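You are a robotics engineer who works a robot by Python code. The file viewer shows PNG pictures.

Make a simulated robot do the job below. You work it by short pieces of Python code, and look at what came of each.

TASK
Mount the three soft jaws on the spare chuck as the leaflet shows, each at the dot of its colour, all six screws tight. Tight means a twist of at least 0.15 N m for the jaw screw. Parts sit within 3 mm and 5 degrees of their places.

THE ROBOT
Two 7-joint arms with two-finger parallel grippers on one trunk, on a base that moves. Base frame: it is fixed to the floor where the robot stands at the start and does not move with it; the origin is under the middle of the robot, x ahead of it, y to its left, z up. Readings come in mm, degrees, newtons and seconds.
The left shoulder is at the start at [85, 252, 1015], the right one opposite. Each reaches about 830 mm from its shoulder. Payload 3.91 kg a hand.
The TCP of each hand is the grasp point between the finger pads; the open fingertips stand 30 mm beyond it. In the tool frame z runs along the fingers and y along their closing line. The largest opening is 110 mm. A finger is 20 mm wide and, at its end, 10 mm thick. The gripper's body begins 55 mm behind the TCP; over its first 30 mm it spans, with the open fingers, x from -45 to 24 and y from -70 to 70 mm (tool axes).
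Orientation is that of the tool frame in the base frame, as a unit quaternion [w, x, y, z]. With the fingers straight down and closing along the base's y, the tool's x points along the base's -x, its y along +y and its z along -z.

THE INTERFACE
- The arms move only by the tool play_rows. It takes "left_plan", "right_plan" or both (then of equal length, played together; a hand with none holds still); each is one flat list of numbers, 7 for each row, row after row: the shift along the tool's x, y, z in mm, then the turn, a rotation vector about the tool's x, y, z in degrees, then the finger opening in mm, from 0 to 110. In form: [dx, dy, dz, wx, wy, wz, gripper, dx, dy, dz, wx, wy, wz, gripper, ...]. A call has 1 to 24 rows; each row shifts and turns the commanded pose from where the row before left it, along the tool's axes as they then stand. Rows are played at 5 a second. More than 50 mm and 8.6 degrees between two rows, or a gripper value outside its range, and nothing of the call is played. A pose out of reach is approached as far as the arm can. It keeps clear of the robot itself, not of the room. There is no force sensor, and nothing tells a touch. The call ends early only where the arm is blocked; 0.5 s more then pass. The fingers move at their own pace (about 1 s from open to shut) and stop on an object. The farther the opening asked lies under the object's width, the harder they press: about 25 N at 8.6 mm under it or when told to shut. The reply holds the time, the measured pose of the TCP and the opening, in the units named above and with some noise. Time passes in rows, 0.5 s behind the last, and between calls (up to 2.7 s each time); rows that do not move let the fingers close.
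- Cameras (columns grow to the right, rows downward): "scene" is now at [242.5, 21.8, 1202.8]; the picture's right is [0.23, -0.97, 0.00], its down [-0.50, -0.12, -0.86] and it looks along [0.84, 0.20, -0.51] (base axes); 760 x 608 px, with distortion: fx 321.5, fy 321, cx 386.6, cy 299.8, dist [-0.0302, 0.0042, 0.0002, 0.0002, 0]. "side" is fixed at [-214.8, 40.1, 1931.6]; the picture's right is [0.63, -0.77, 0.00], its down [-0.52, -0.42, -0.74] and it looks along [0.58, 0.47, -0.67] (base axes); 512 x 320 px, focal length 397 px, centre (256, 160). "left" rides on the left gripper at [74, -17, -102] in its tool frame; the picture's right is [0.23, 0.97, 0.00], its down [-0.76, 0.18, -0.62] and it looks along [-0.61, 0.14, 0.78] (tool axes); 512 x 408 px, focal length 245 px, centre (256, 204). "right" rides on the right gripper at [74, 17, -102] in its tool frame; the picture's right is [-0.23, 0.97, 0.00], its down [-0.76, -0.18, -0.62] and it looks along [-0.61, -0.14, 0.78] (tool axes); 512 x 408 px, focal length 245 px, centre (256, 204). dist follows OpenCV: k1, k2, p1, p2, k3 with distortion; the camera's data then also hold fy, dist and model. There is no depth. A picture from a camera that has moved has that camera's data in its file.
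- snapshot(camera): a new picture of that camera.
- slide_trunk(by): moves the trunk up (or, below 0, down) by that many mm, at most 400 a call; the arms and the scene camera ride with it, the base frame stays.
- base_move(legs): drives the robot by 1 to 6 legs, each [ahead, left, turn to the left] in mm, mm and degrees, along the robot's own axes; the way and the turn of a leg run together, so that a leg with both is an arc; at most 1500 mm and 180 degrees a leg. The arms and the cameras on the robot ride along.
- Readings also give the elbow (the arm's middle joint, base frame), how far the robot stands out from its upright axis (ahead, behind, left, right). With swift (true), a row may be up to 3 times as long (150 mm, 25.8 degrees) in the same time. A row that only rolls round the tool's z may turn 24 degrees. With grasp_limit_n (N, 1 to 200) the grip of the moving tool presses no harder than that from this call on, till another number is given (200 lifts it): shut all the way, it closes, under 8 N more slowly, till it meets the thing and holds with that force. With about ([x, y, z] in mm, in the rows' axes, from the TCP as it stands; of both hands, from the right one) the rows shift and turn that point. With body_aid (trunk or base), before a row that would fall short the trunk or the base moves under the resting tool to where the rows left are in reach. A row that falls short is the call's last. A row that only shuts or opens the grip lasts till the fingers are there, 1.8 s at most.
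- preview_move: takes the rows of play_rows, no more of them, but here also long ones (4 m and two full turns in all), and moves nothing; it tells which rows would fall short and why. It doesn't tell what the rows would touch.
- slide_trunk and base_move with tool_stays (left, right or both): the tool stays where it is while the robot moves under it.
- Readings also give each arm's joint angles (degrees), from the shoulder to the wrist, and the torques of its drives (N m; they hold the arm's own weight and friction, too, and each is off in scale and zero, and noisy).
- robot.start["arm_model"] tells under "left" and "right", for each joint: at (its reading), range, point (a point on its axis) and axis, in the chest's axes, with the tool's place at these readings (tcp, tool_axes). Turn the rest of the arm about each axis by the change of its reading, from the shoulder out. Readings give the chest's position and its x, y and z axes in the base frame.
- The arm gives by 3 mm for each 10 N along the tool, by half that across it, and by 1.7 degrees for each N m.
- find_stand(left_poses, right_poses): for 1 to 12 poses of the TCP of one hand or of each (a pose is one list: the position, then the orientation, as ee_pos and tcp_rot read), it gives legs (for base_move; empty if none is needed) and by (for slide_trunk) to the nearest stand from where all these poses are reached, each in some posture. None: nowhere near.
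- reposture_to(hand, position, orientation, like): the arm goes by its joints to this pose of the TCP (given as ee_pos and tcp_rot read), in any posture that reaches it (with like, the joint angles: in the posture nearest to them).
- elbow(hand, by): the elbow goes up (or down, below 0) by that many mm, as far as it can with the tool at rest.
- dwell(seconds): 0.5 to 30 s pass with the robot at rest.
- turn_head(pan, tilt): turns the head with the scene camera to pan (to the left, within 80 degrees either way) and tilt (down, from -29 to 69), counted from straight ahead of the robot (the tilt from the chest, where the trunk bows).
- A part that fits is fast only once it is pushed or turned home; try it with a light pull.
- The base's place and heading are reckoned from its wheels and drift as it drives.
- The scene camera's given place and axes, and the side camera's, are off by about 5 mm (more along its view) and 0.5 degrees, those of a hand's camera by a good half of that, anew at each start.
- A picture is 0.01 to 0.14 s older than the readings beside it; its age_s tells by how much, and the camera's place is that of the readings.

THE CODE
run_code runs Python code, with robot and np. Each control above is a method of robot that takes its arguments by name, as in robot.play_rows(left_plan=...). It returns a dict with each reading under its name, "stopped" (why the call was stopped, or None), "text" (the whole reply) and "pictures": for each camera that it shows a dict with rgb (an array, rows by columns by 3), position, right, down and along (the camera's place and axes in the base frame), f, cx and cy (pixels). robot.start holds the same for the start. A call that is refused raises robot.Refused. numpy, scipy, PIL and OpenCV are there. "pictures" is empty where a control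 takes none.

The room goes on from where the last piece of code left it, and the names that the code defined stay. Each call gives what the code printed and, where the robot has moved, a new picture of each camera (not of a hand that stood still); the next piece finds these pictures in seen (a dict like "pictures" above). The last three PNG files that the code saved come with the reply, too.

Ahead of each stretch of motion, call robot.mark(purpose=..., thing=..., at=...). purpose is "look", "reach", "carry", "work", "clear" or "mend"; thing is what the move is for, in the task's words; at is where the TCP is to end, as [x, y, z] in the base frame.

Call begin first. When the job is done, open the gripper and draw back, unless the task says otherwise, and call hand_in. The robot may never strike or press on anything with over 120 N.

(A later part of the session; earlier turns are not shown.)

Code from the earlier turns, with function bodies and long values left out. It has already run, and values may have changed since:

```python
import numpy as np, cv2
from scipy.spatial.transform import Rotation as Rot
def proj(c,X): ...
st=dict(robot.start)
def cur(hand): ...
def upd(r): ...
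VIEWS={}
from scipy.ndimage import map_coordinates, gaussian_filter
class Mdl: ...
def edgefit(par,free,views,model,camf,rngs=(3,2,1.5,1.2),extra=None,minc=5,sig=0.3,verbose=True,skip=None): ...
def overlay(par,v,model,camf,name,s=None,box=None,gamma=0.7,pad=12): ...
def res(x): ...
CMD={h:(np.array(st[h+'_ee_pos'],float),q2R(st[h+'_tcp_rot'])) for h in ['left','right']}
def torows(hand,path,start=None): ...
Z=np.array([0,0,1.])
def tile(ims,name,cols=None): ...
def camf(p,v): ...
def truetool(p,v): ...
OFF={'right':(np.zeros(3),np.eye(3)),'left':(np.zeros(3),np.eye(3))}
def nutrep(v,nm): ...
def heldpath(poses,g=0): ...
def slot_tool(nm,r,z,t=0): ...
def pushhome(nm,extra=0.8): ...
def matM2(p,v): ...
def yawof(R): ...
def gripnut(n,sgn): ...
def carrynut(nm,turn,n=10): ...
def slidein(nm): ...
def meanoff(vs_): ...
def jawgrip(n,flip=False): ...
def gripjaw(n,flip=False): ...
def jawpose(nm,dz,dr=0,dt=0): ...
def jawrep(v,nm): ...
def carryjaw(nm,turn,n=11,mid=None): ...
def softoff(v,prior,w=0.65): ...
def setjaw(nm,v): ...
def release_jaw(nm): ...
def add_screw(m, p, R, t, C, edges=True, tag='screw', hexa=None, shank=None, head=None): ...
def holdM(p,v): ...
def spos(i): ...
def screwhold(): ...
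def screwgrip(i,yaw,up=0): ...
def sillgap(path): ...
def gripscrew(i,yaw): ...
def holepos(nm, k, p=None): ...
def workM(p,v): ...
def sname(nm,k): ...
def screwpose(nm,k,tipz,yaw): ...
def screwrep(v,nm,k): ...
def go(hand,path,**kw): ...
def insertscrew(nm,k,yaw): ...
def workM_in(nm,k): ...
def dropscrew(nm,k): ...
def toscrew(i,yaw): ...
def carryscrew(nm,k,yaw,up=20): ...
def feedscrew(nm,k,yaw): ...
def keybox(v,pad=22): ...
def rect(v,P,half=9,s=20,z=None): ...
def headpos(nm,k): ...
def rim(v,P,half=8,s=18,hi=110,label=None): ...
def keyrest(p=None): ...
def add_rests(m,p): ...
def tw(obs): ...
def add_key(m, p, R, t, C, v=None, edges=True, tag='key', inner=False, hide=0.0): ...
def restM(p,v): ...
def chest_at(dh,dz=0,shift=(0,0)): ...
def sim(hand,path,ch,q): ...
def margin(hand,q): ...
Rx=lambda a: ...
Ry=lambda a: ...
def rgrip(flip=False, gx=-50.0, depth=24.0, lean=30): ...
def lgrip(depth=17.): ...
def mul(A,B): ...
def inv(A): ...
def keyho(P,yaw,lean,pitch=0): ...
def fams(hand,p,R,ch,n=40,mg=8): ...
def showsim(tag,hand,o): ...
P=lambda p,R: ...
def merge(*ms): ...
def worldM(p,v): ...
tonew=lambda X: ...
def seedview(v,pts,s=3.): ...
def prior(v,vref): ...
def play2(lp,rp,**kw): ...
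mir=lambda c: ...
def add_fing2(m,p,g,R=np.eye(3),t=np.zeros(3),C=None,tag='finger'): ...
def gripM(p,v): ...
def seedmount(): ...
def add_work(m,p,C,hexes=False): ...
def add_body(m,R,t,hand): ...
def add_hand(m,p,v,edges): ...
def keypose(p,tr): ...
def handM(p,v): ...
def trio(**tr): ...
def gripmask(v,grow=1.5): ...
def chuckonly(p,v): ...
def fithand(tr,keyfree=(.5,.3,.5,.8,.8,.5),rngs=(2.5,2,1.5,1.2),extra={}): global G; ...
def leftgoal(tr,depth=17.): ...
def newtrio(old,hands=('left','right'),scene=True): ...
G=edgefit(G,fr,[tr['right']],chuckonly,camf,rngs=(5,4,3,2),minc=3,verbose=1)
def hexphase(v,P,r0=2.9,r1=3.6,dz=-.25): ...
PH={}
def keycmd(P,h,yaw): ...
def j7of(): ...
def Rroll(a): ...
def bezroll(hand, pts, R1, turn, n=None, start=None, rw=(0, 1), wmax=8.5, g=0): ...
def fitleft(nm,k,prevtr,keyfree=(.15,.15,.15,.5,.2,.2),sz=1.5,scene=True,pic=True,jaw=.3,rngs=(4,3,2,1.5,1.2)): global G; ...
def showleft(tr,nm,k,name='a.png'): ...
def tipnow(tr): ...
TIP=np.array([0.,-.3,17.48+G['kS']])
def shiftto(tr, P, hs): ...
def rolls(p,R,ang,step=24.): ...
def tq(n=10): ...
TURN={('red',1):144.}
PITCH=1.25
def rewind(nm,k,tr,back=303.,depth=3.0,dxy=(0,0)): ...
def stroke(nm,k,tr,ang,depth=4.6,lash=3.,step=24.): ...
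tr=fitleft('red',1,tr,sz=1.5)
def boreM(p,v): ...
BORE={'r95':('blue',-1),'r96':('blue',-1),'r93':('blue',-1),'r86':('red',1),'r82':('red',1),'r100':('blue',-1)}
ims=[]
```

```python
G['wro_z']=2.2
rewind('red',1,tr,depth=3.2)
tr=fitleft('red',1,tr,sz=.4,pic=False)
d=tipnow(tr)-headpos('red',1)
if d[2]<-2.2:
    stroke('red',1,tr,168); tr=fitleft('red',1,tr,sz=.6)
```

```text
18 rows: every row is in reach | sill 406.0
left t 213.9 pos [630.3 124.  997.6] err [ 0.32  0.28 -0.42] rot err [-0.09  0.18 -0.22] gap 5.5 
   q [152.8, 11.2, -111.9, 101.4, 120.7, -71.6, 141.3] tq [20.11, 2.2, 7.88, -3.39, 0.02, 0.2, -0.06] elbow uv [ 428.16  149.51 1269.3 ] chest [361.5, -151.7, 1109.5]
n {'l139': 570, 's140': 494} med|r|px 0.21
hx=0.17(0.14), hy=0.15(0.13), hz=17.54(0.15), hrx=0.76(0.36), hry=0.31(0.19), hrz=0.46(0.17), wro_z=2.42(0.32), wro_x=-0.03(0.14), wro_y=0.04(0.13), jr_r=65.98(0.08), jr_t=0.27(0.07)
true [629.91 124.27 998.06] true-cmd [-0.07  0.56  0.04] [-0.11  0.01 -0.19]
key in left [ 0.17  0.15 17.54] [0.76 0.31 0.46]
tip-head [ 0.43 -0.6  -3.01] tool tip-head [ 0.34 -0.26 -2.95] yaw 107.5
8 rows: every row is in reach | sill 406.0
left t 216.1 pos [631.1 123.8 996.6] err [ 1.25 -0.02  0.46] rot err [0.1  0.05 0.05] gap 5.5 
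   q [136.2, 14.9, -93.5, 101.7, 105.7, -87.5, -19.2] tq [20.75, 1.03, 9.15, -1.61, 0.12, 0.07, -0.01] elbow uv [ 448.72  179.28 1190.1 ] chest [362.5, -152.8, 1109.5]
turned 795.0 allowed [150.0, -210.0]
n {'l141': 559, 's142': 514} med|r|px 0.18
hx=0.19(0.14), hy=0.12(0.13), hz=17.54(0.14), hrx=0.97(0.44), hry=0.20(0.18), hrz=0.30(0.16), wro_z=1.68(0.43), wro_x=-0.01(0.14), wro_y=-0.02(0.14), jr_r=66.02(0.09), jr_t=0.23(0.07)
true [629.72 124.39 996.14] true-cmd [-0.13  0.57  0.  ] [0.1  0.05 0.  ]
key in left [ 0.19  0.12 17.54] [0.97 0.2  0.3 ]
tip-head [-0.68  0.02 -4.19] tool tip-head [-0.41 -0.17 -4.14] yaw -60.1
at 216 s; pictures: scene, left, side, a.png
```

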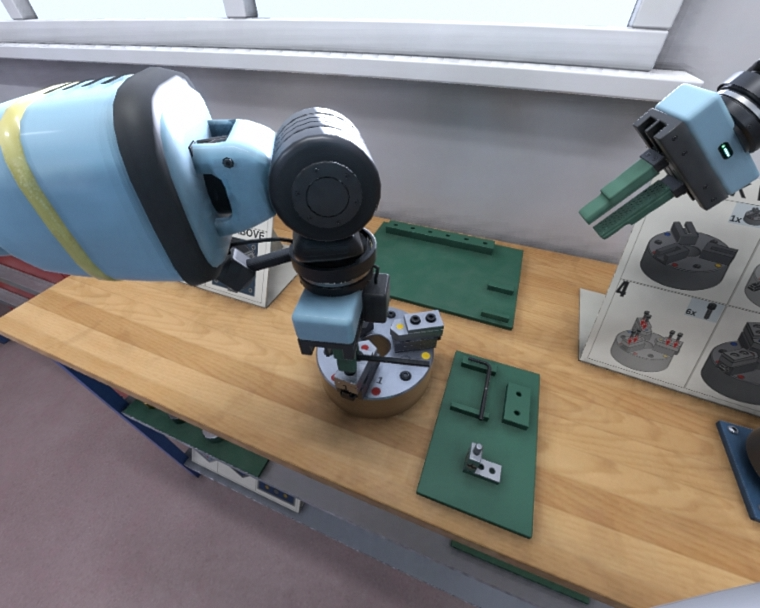

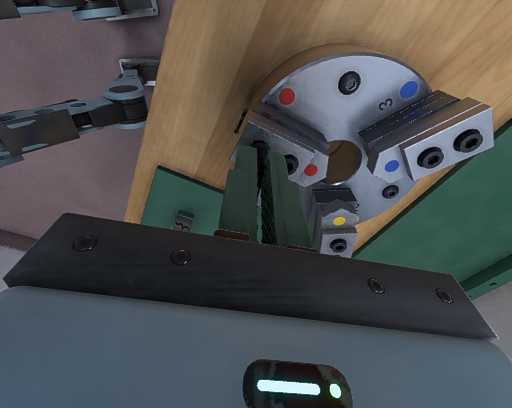

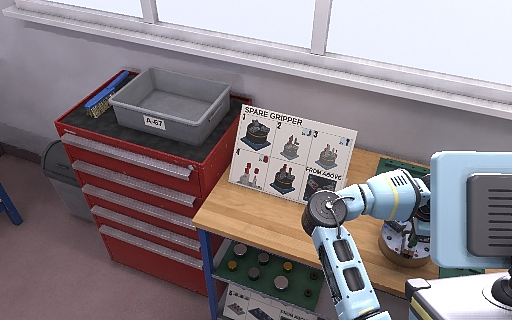

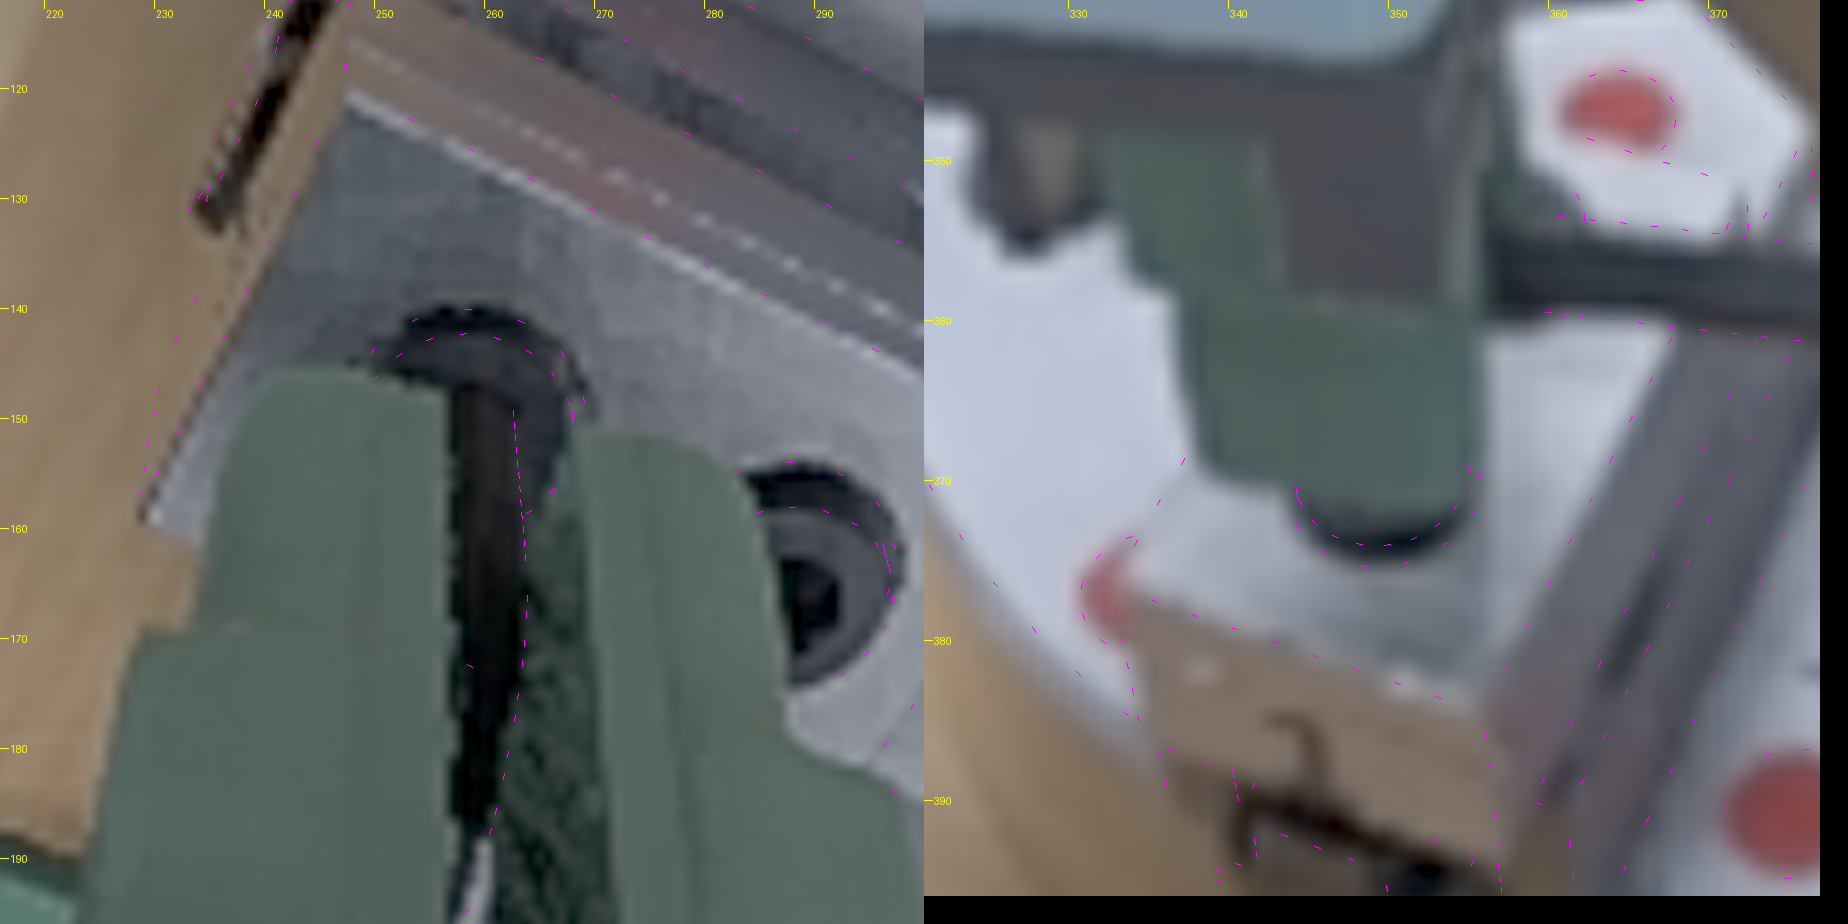

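```python
LOG=[]
def step(nm,k,ang,dz=0.,rowang=24.):
    p0,R0=CMD['left']; path=([(p0-Z*dz,R0,0)] if dz else [])+rolls(p0-Z*dz,R0,ang,rowang); rows=torows('left',path)
    r=upd(robot.play_rows(left_plan=[x for r_ in rows for x in r_])); CMD['left']=path[-1][:2]
    TURN[(nm,k)]+=ang; G[sname(nm,k)+'z']-=PITCH*ang/360
    lag=Rot.from_matrix(cur('left')[1].T@CMD['left'][1]).as_rotvec(degrees=True)[2]; t7=st['left_joint torques'][6]; g=st['left_finger_gap']
    print(nm,k,'turned',round(TURN[(nm,k)]),'j7',j7of(),'torque',t7,'gap',g,'lag',round(lag,2),r['stopped'] or ''); LOG.append((nm,k,TURN[(nm,k)],t7,g,lag))
    if r['stopped']: CMD['left']=cur('left')
    return t7,g,lag,r['stopped']
def seated(x): return x[0]<-.09 or x[1]>5.9 or x[3]
for i in range(4):
    x=step('red',1,34)
    if seated(x): break
tr=fitleft('red',1,tr,sz=.6,keyfree=(.15,.15,.15,.5,.3,2.))
```

```text
red 1 turned 829 j7 -52.6 torque 0.01 gap 5.5 lag -0.01 
red 1 turned 863 j7 -85.9 torque -0.05 gap 5.5 lag 0.11 
red 1 turned 897 j7 -119.6 torque -0.08 gap 5.5 lag 0.1 
red 1 turned 931 j7 -153.4 torque -0.03 gap 5.5 lag -0.07 
n {'l143': 314, 's144': 469} med|r|px 0.20
hx=0.29(0.14), hy=0.22(0.12), hz=17.58(0.14), hrx=0.66(0.40), hry=0.27(0.30), hrz=0.54(0.28), wro_z=1.15(0.41), wro_x=-0.08(0.13), wro_y=-0.01(0.14), jr_r=66.07(0.08), jr_t=0.18(0.07)
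true [629.98 124.43 995.89] true-cmd [ 0.13  0.61 -0.25] [0.11 0.13 0.19]
key in left [ 0.29  0.22 17.58] [0.66 0.27 0.54]
tip-head [ 0.64  0.03 -3.95] tool tip-head [ 0.26  0.28 -3.86] yaw 163.8
at 220 s; pictures: scene, left, side, a.png
```

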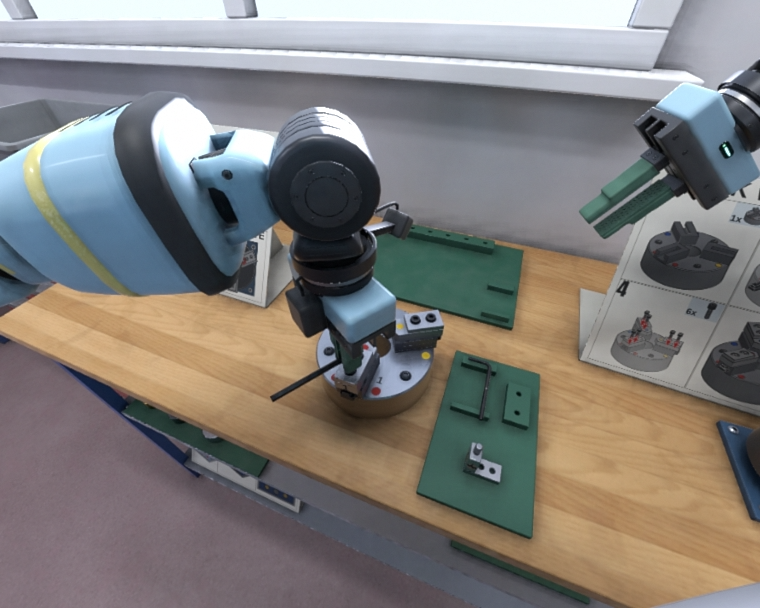

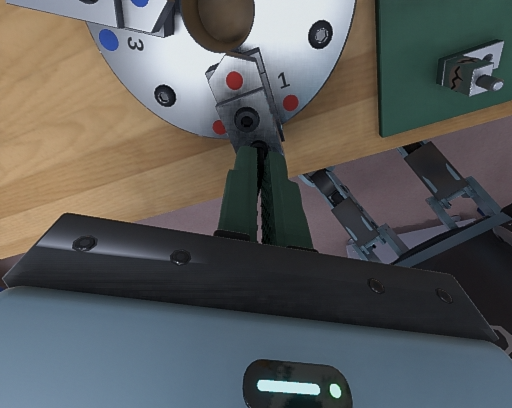

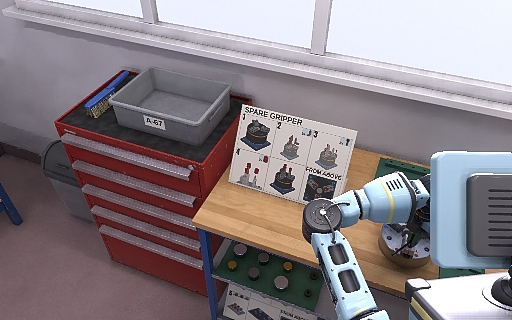

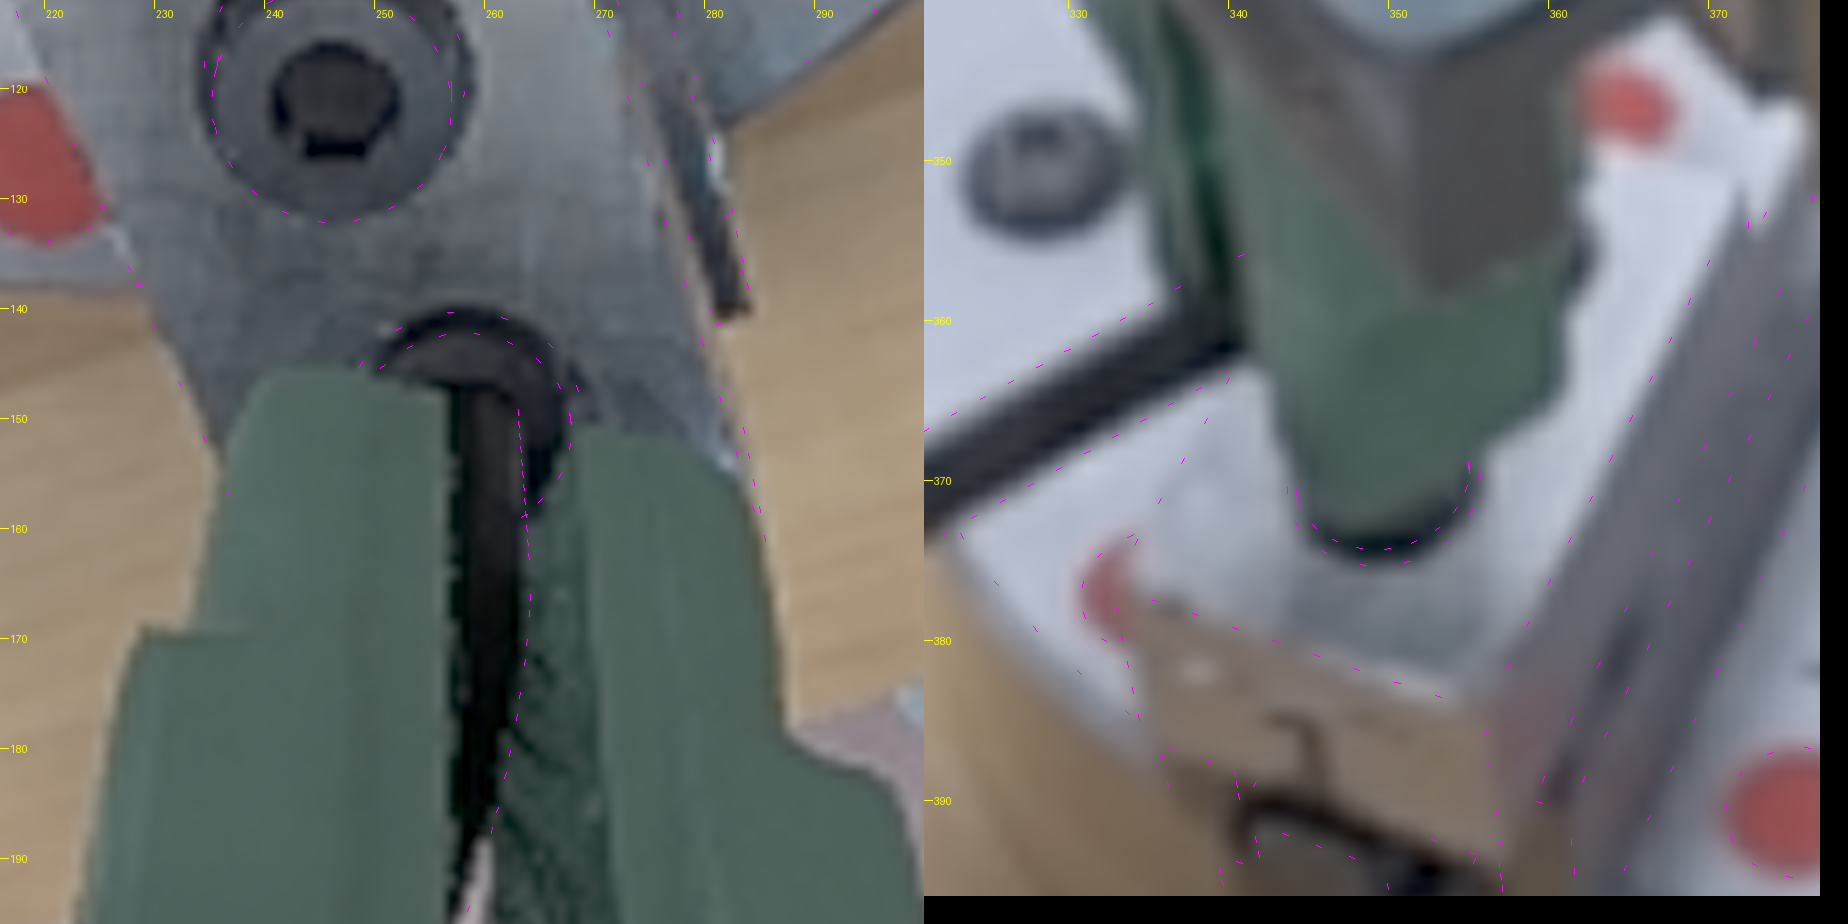

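```python
H0=dict(hx=0.,hy=.15,hz=17.5,hrx=.8,hry=.28,hrz=.3)
G.update(H0); rewind('red',1,tr,depth=3.6,dxy=(-.1,0))
tr=fitleft('red',1,tr,sz=.3,pic=False)
d=tipnow(tr)-headpos('red',1)
if d[2]<-2.2:
    TURN[('red',1)]-=3
    for i in range(10):
        x=step('red',1,30,dz=max(0,4.7+d[2]) if i==0 else 0)
        if seated(x): break
    G.update(H0); tr=fitleft('red',1,tr,sz=.6,keyfree=(.15,.15,.15,.5,.3,4.))
```

```text
18 rows: every row is in reach | sill 406.0
left t 223.5 pos [631.3 124.  996.1] err [ 1.55  0.18 -0.29] rot err [ 0.1   0.05 -0.05] gap 5.5 
   q [153.3, 10.9, -112.9, 101.7, 121.0, -70.5, 140.4] tq [20.31, 1.5, 7.72, -3.59, 0.07, -0.01, -0.05] elbow uv [ 429.92  145.96 1274.  ] chest [363.1, -151.7, 1109.9]
n {'l145': 577, 's146': 481} med|r|px 0.21
hx=0.03(0.15), hy=0.17(0.13), hz=17.50(0.15), hrx=0.57(0.37), hry=0.30(0.20), hrz=0.35(0.19), wro_z=1.13(0.27), wro_x=-0.03(0.14), wro_y=-0.00(0.13), jr_r=66.00(0.07), jr_t=0.29(0.07)
true [629.81 124.17 995.91] true-cmd [ 0.06  0.35 -0.48] [ 0.03 -0.09  0.09]
key in left [ 0.03  0.17 17.5 ] [0.57 0.3  0.35]
tip-head [ 0.26 -0.41 -3.83] tool tip-head [ 0.33 -0.16 -3.81] yaw 106.9
red 1 turned 958 j7 112.6 torque -0.06 gap 5.5 lag -0.11 
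red 1 turned 988 j7 84.4 torque -0.02 gap 5.5 lag 0.08 
red 1 turned 1018 j7 55.6 torque 0.05 gap 5.5 lag 0.05 
red 1 turned 1048 j7 26.7 torque -0.03 gap 5.5 lag 0.17 
red 1 turned 1078 j7 -2.8 torque 0.07 gap 5.5 lag 0.09 
red 1 turned 1108 j7 -31.8 torque -0.04 gap 5.5 lag 0.21 
red 1 turned 1138 j7 -61.4 torque -0.06 gap 5.5 lag 0.3 
red 1 turned 1168 j7 -91.1 torque -0.01 gap 5.5 lag -0.07 
red 1 turned 1198 j7 -120.7 torque 0.01 gap 5.5 lag 0.05 
red 1 turned 1228 j7 -150.5 torque 0.01 gap 5.5 lag 0.17 
n {'l147': 305, 's148': 461} med|r|px 0.19
hx=0.07(0.14), hy=0.21(0.13), hz=17.51(0.14), hrx=0.56(0.41), hry=0.33(0.30), hrz=0.46(0.28), wro_z=-0.26(0.42), wro_x=-0.06(0.14), wro_y=-0.07(0.14), jr_r=66.09(0.08), jr_t=0.25(0.07)
true [629.89 124.49 994.88] true-cmd [ 0.14  0.66 -0.62] [0.14 0.1  0.21]
key in left [ 0.07  0.21 17.51] [0.56 0.33 0.46]
tip-head [ 0.36  0.26 -3.48] tool tip-head [ 0.15  0.5  -3.45] yaw 166.9
at 232 s; pictures: scene, left, side, a.png
```

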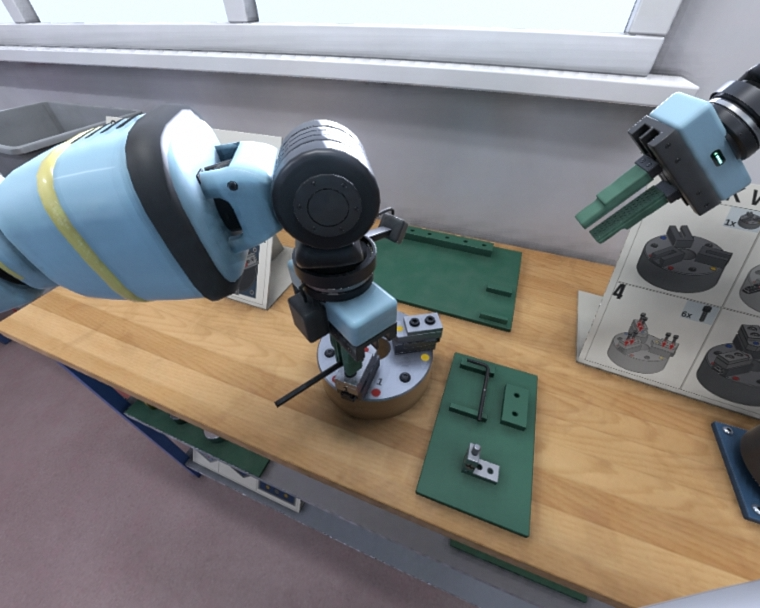

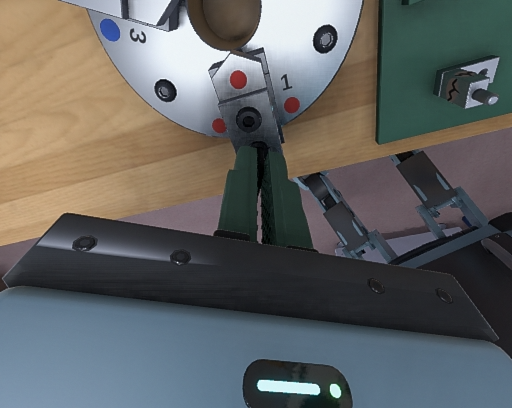

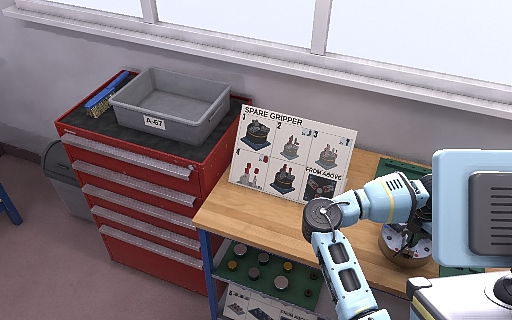

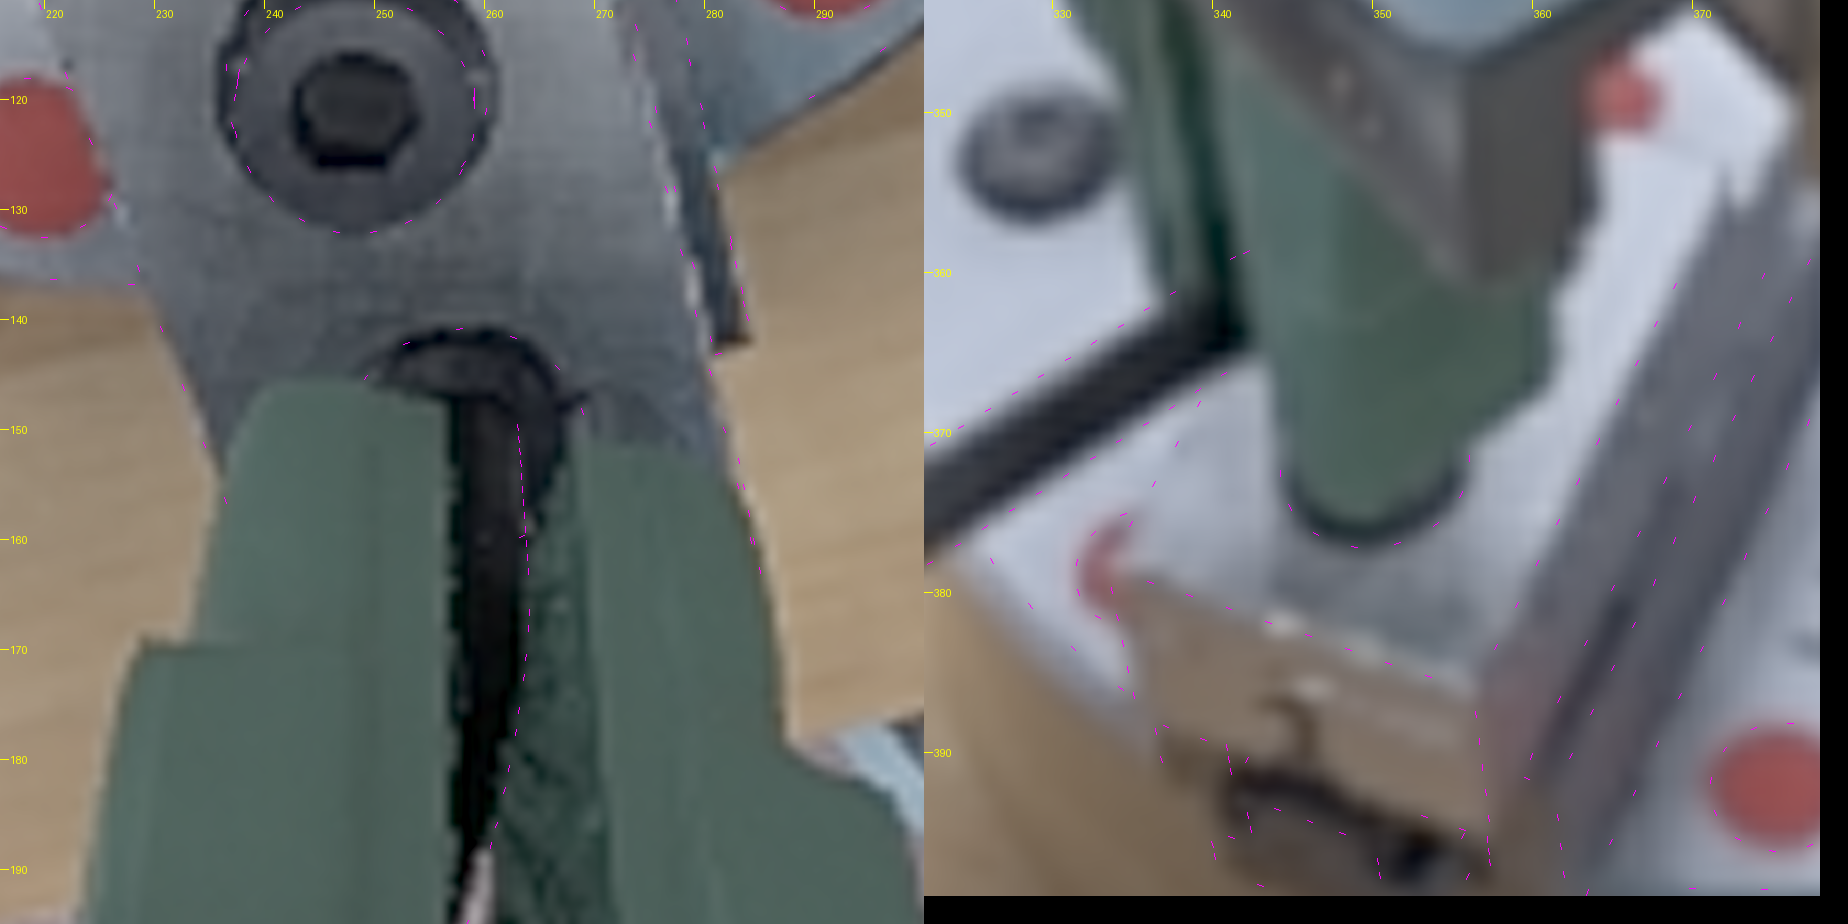

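```python
G.update(H0); G['wro_z']=0.; rewind('red',1,tr,depth=3.6,dxy=(-.1,0))
tr=fitleft('red',1,tr,sz=.3,pic=False)
d=tipnow(tr)-headpos('red',1)
if d[2]<-2.2:
    TURN[('red',1)]-=3
    for i in range(10):
        x=step('red',1,30,dz=max(0,4.7+d[2]) if i==0 else 0)
        if seated(x): break
    G.update(H0); tr=fitleft('red',1,tr,sz=.6,keyfree=(.15,.15,.15,.5,.3,4.))
```

```text
18 rows: every row is in reach | sill 407.0
left t 235.9 pos [629.8 124.6 996.5] err [0.15 0.78 0.89] rot err [-0.09  0.18  0.16] gap 5.5 
   q [151.9, 11.0, -112.6, 101.6, 120.1, -70.7, 143.7] tq [20.29, 1.7, 7.76, -3.43, 0.02, 0.12, -0.01] elbow uv [ 431.76  148.65 1272.5 ] chest [362.2, -153.5, 1113.6]
n {'l149': 556, 's150': 497} med|r|px 0.20
hx=0.06(0.14), hy=0.15(0.13), hz=17.51(0.15), hrx=0.60(0.37), hry=0.32(0.18), hrz=0.39(0.17), wro_z=-0.11(0.28), wro_x=-0.02(0.14), wro_y=-0.03(0.13), jr_r=66.06(0.07), jr_t=0.33(0.07)
true [629.81 124.49 995.21] true-cmd [ 0.16  0.67 -0.4 ] [-0.06  0.03  0.07]
key in left [ 0.06  0.15 17.51] [0.6  0.32 0.39]
tip-head [ 0.24 -0.09 -3.3 ] tool tip-head [ 0.26  0.17 -3.27] yaw 109.9
red 1 turned 1255 j7 116.1 torque -0.05 gap 5.5 lag 0.14 
red 1 turned 1285 j7 87.7 torque -0.06 gap 5.5 lag -0.04 
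red 1 turned 1315 j7 58.9 torque -0.01 gap 5.5 lag 0.08 
red 1 turned 1345 j7 29.8 torque -0.02 gap 5.5 lag 0.04 
red 1 turned 1375 j7 0.4 torque -0.02 gap 5.5 lag 0.03 
red 1 turned 1405 j7 -28.8 torque -0.03 gap 5.5 lag 0.16 
red 1 turned 1435 j7 -58.6 torque 0.02 gap 5.5 lag -0.02 
red 1 turned 1465 j7 -87.6 torque -0.25 gap 5.8 lag 0.73 
n {'l151': 467, 's152': 455} med|r|px 0.18
hx=0.00(0.15), hy=0.15(0.12), hz=17.50(0.15), hrx=0.81(0.39), hry=0.26(0.29), hrz=-0.06(0.31), wro_z=-0.94(0.60), wro_x=0.00(0.15), wro_y=0.00(0.15), jr_r=65.91(0.08), jr_t=0.19(0.07)
true [629.46 124.36 994.29] true-cmd [-0.19  0.54  0.11] [0.3  0.37 0.74]
key in left [ 0.    0.15 17.5 ] [ 0.81  0.26 -0.06]
tip-head [-0.95  0.36 -3.37] tool tip-head [-1.03  0.23 -3.35] yaw -129.0
at 242 s; pictures: scene, left, side, a.png
```

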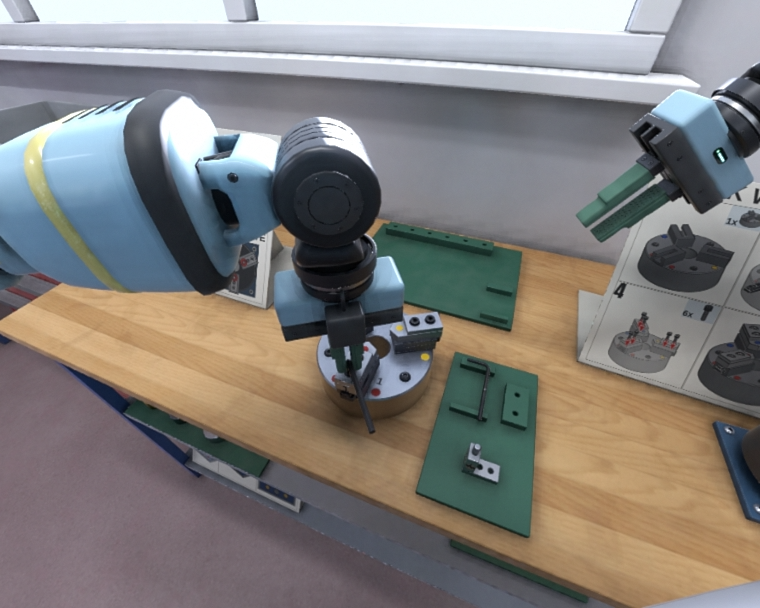

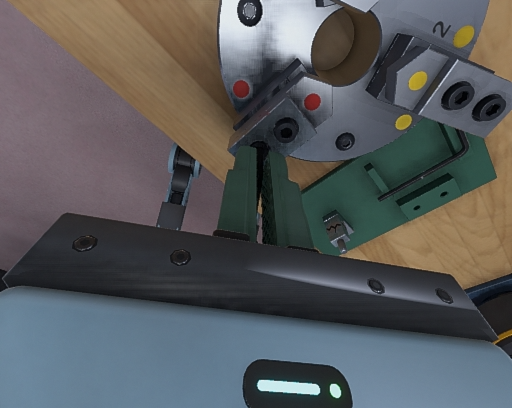

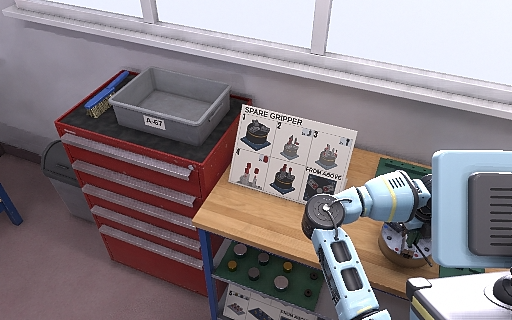

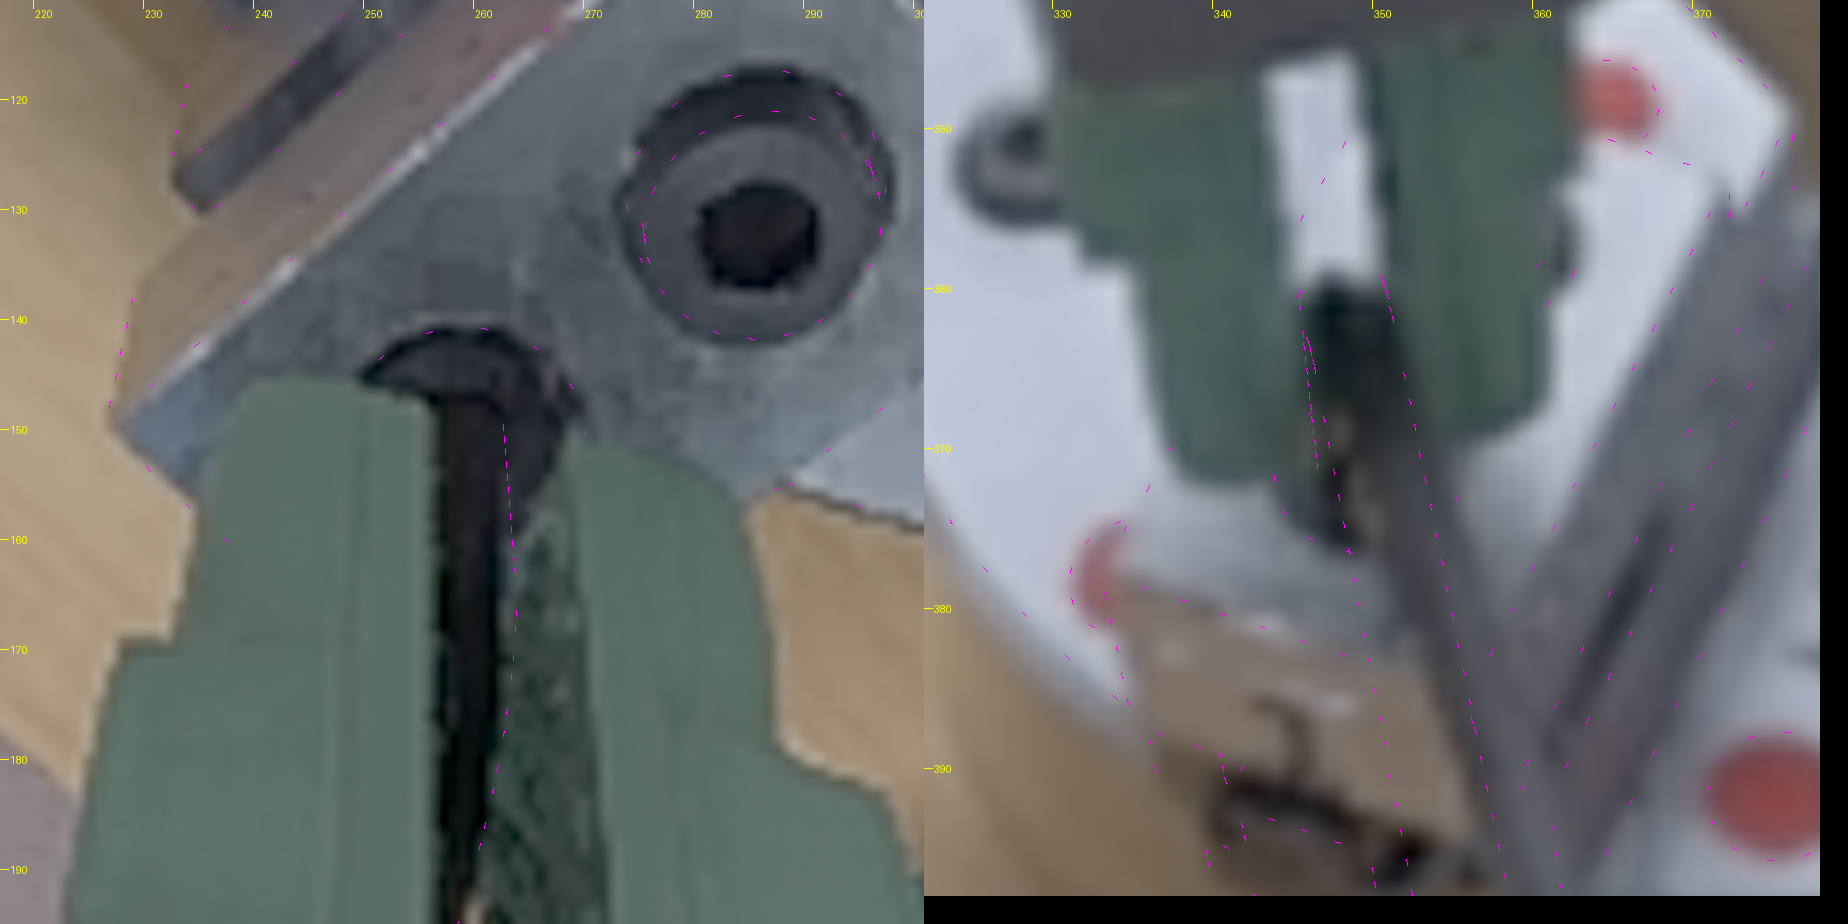

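```python
def keytwist(tr,lo=-25,hi=6):
    # twist of the key in the left fingers, from the long arm in the head picture
    v=tr['scene']; im=np.asarray(VIEWS[v]['c']['rgb'],float).mean(2); c=camf(G,v); pt,Rt=truetool(G,tr['left']); best=[]
    xs=np.linspace(-88,-45,30)
    for a in np.arange(lo,hi,.25):
        R=Rt@Rroll(a); f=lambda dy:map_coordinates(im,proj(c,pt+np.c_[xs,np.full(30,dy),np.full(30,17.5)]@R.T)[:,::-1].T,order=1)
        best.append((np.minimum(f(-6),f(6))-f(0)).clip(-20,40).mean())
    i=int(np.argmax(best)); return np.arange(lo,hi,.25)[i],round(best[i],1)
print('twist',keytwist(tr))
x=step('red',1,5)
G.update(H0); G['hrz']=keytwist(tr)[0]-2; tr=fitleft('red',1,tr,sz=.1,keyfree=(.3,.3,.3,1.5,1.,4.)); print('twist',keytwist(tr))
```

```text
twist (np.float64(4.25), np.float64(0.9))
red 1 turned 1470 j7 -92.4 torque -0.24 gap 6.7 lag 0.81 
n {'l153': 441, 's154': 454} med|r|px 0.17
hx=-0.10(0.29), hy=0.76(0.19), hz=17.55(0.30), hrx=0.05(1.07), hry=0.30(0.85), hrz=2.28(0.44), wro_z=-0.96(0.10), wro_x=0.00(0.15), wro_y=0.00(0.15), jr_r=65.91(0.07), jr_t=0.15(0.07)
true [629.85 124.47 994.35] true-cmd [0.2  0.65 0.16] [0.12 0.34 0.89]
key in left [-0.1   0.76 17.55] [0.05 0.3  2.28]
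tip-head [ 0.21 -0.51 -3.36] tool tip-head [-0.58  0.16 -3.28] yaw -136.2
twist (np.float64(3.75), np.float64(0.8))
at 243 s; pictures: scene, left, side, a.png
```

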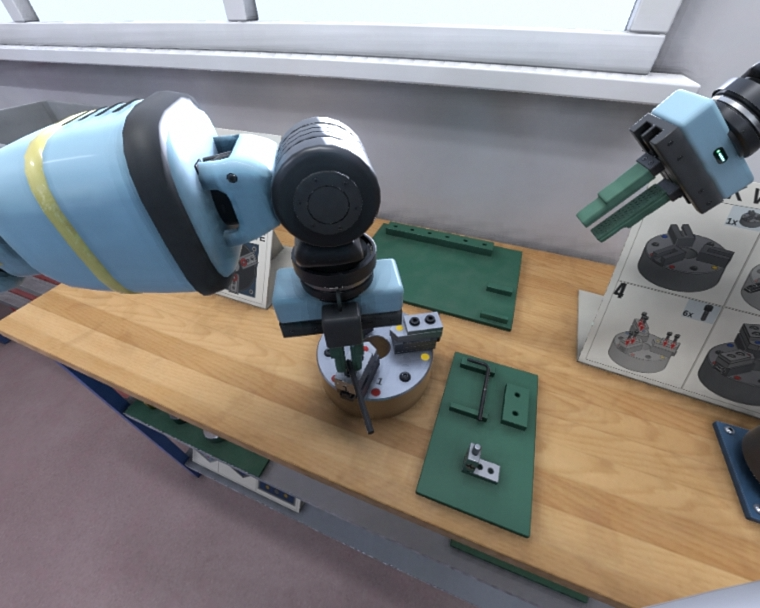

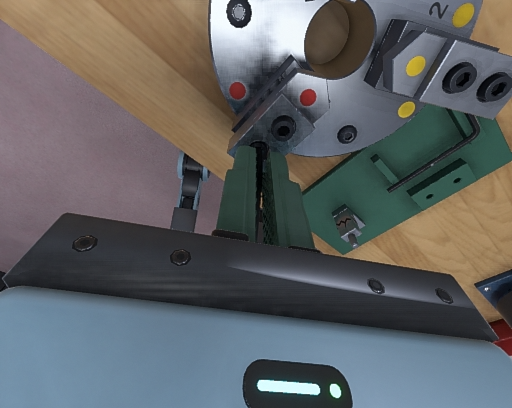

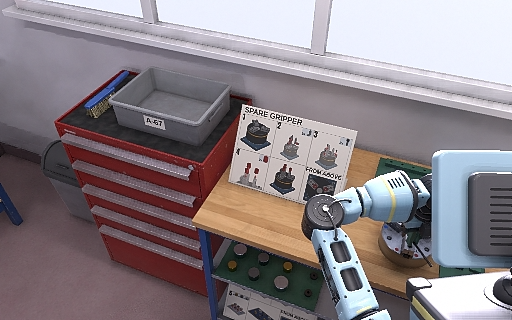

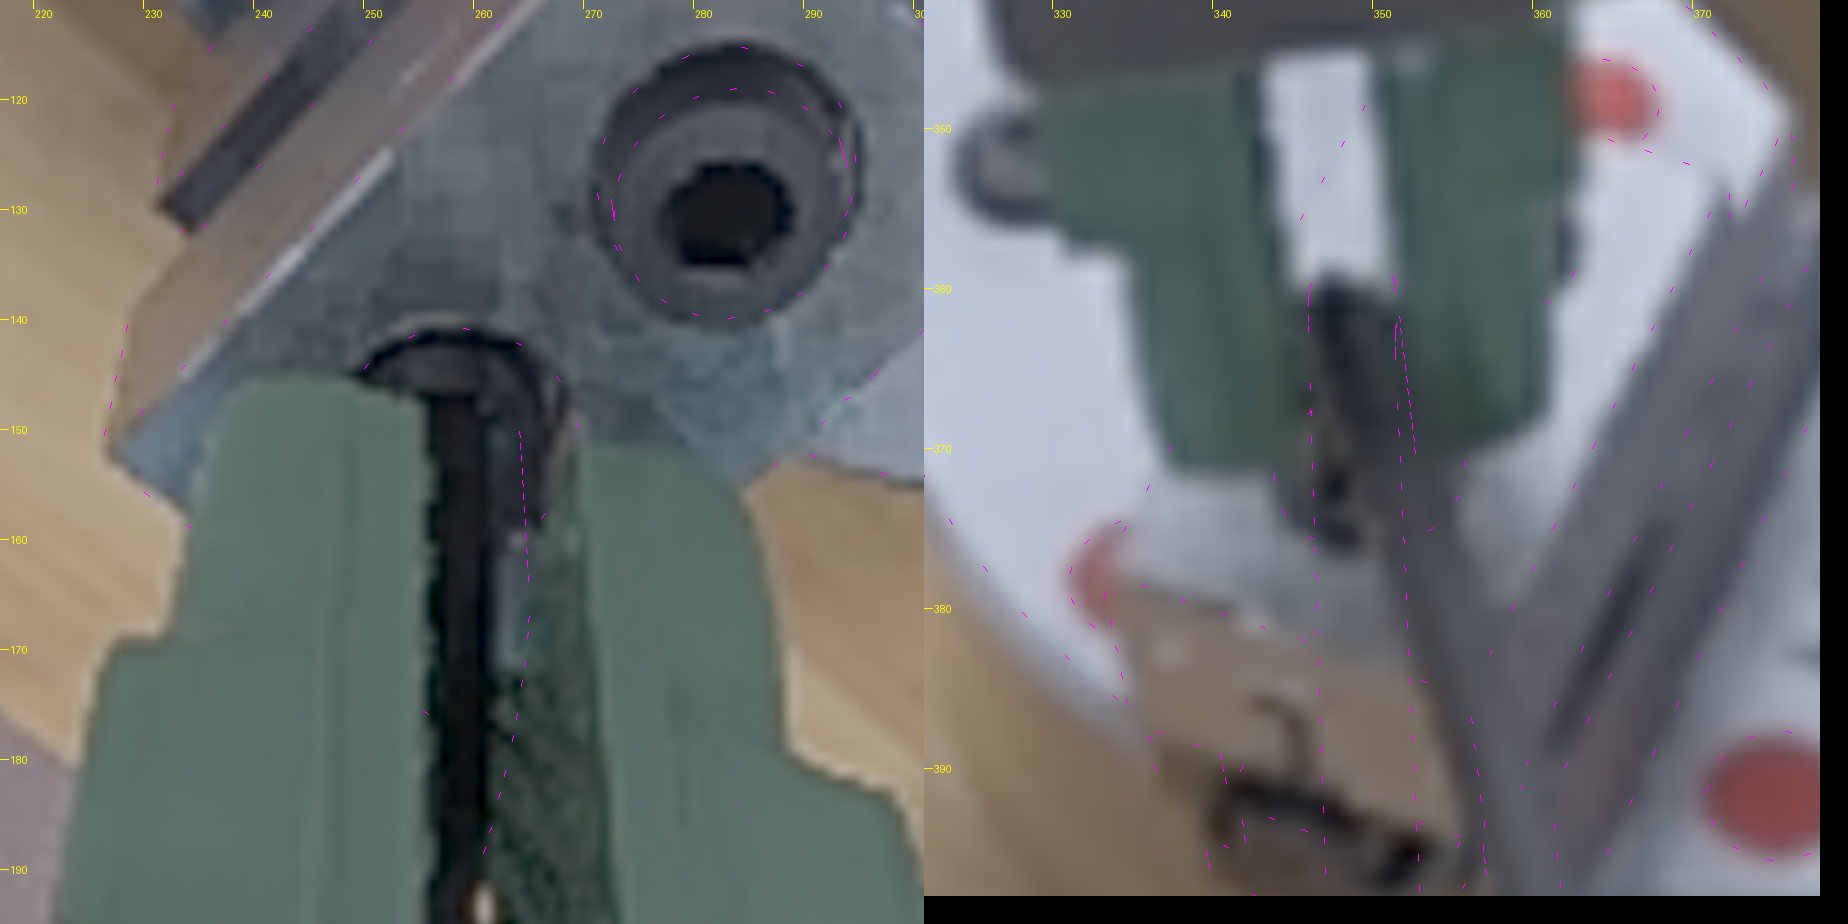

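```python
G.update(H0)
vs_=[v for v in VIEWS if v[0]=='l' and v[1:].isdigit() and int(v[1:])>=127]
for key_ in [('red',-1),('blue',1),('blue',-1),('yellow',-1),('yellow',1)]:
    o=[(v,hexphase(v,headpos(*key_))) for v in vs_]; o=[(v,x) for v,x in o if x]
    s_=sum(x[0]*(130/x[1])**2 for v,x in o); print(key_,round(PH[key_],1),round(np.degrees(np.angle(s_))/6%60,1),[(v,int(np.degrees(np.angle(x[0]))/6%60),float(round(abs(x[0]),2))) for v,x in o])
for v in ['l127','l133','l135','l139','l143','l145','l147','l149','l151','l153']:
    p=dict(G); p=edgefit(p,{'wri_z':(None,3)},[v],chuckonly,camf,rngs=(2,1.5,1.2),minc=3,verbose=0); print(v,round(p['wri_z'],2),end='; ')
```

```text
('red', -1) 24.0 23.5 [('l127', 29, 0.03), ('l129', 34, 0.06), ('l133', 26, 0.08), ('l135', 17, 0.08), ('l137', 22, 0.09), ('l139', 20, 0.05), ('l143', 33, 0.04), ('l145', 22, 0.06), ('l147', 22, 0.08), ('l149', 22, 0.08), ('l151', 15, 0.05), ('l153', 20, 0.04)]
('blue', 1) 26.6 27.5 [('l127', 28, 0.05), ('l129', 28, 0.08), ('l135', 23, 0.03), ('l139', 21, 0.04), ('l141', 30, 0.14), ('l145', 33, 0.03), ('l149', 20, 0.07)]
('blue', -1) 27.5 30.0 [('l127', 28, 0.03), ('l129', 27, 0.05), ('l135', 33, 0.05), ('l139', 26, 0.08), ('l141', 32, 0.07), ('l145', 28, 0.08), ('l149', 33, 0.08)]
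('yellow', -1) 21.0 25.2 [('l151', 25, 0.11), ('l153', 25, 0.1)]
('yellow', 1) 8.0 7.0 [('l151', 6, 0.07), ('l153', 7, 0.09)]
l127 4.24; l133 4.88; l135 3.94; l139 4.03; l143 4.99; l145 4.03; l147 5.01; l149 4.19; l151 5.48; l153 6.01;
at 243 s; pictures: none, as the robot has not moved
```

```python
G['wro_z']=0.1; G['wri_z']=5.1; G['nrz']+=.75; PH[('red',-1)]=23.5; PH[('yellow',-1)]=22.5; PH[('blue',1)]=27; PH[('blue',-1)]=28.5; PH[('yellow',1)]=7.7
YAW=[135.3-330+303-303+303-168-136+303-300+303-245]
print('yaw',YAW[0],yawof(CMD['left'][1]))
OFF['left']=(np.array([0.,.55,-.35]),Rot.from_rotvec([.05,.05,0],degrees=True).as_matrix())
def cmdyaw():
    y=yawof(CMD['left'][1]); est=j7of()-25; return y+360*round((est-y)/360)
def transfer(nm,k,yaw,ease=9.,hover=3.5):
    p0,R0=CMD['left']; y0=cmdyaw()+ease; R1=R0@Rroll(-ease); p,R=keycmd(headpos(nm,k),hover,yaw); top=max(p[2],p0[2]+8)
    robot.mark(purpose='carry',thing='hex key to the %s %s screw'%(nm,'outer' if k>0 else 'inner'),at=[float(x) for x in p])
    go('left',[(p0,R1,0),(p0+Z*1.5,R1,0),(p0+Z*5,R1,0),(p0+Z*9,R1,0)])
    s_=(p0+Z*9,R1,0); a_=np.r_[s_[0][:2],top+5]; c_=np.r_[p[:2],top+5]
    path=bezroll('left',[a_+(c_-a_)*.15,c_,p+Z*1],R,yaw-y0,start=s_,rw=(0,1),wmax=23.)+[(p,R,0)]
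    low=min((p_+R_@TIP)[2] for p_,R_,g in path[:-2]); print('lowest tip',round(low,1),'turn',round(yaw-y0))
    go('left',path,swift=True)
transfer('red',-1,83.5)
G.update(H0); tr=fitleft('red',-1,tr,sz=.5,keyfree=(.5,.2,.4,.5,1.,1.))
```

```text
yaw -134.7 -134.80003313616288
4 rows: every row is in reach | sill 407.0
left t 244.0 pos [629.5 124.9 996.3] err [-0.15  1.08 -6.89] rot err [0.1  0.56 0.06] gap 5.5 
   q [131.2, 14.8, -89.2, 101.5, 102.2, -91.8, -84.1] tq [31.73, 1.19, 17.18, -3.09, 0.05, 0.03, -0.03] elbow uv [ 454.31  182.62 1171.9 ] chest [362.4, -152.5, 1115.1]
lowest tip 954.6 turn 209
11 rows: every row is in reach | sill 385.0
left t 246.5 pos [ 650.8  131.3 1007.3] err [ 0.07  0.87 -0.24] rot err [-0.2  -0.02  0.01] gap 5.5 
   q [149.2, 9.8, -109.7, 95.7, 119.2, -74.7, 114.8] tq [21.86, 2.52, 8.29, -3.26, -0.03, 0.16, 0.02] elbow uv [ 442.1   149.01 1262.9 ] chest [361.2, -153.1, 1115.0]
n {'l155': 670, 's156': 533} med|r|px 0.21
hx=-0.36(0.35), hy=0.22(0.16), hz=17.61(0.37), hrx=0.73(0.38), hry=0.19(0.74), hrz=0.23(1.00), wri_z=5.07(0.37), wri_x=-0.03(0.12), wri_y=0.06(0.13), jr_r=66.01(0.08), jr_t=0.25(0.07)
true [ 650.6   130.69 1007.16] true-cmd [-0.13  0.26 -0.38] [-0.23 -0.14 -0.07]
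key in left [-0.36  0.22 17.61] [0.73 0.19 0.23]
tip-head [ 0.08 -0.19  3.37] tool tip-head [ 0.15 -0.45  3.5 ] yaw 83.2
at 246 s; pictures: scene, left, side, a.png
```

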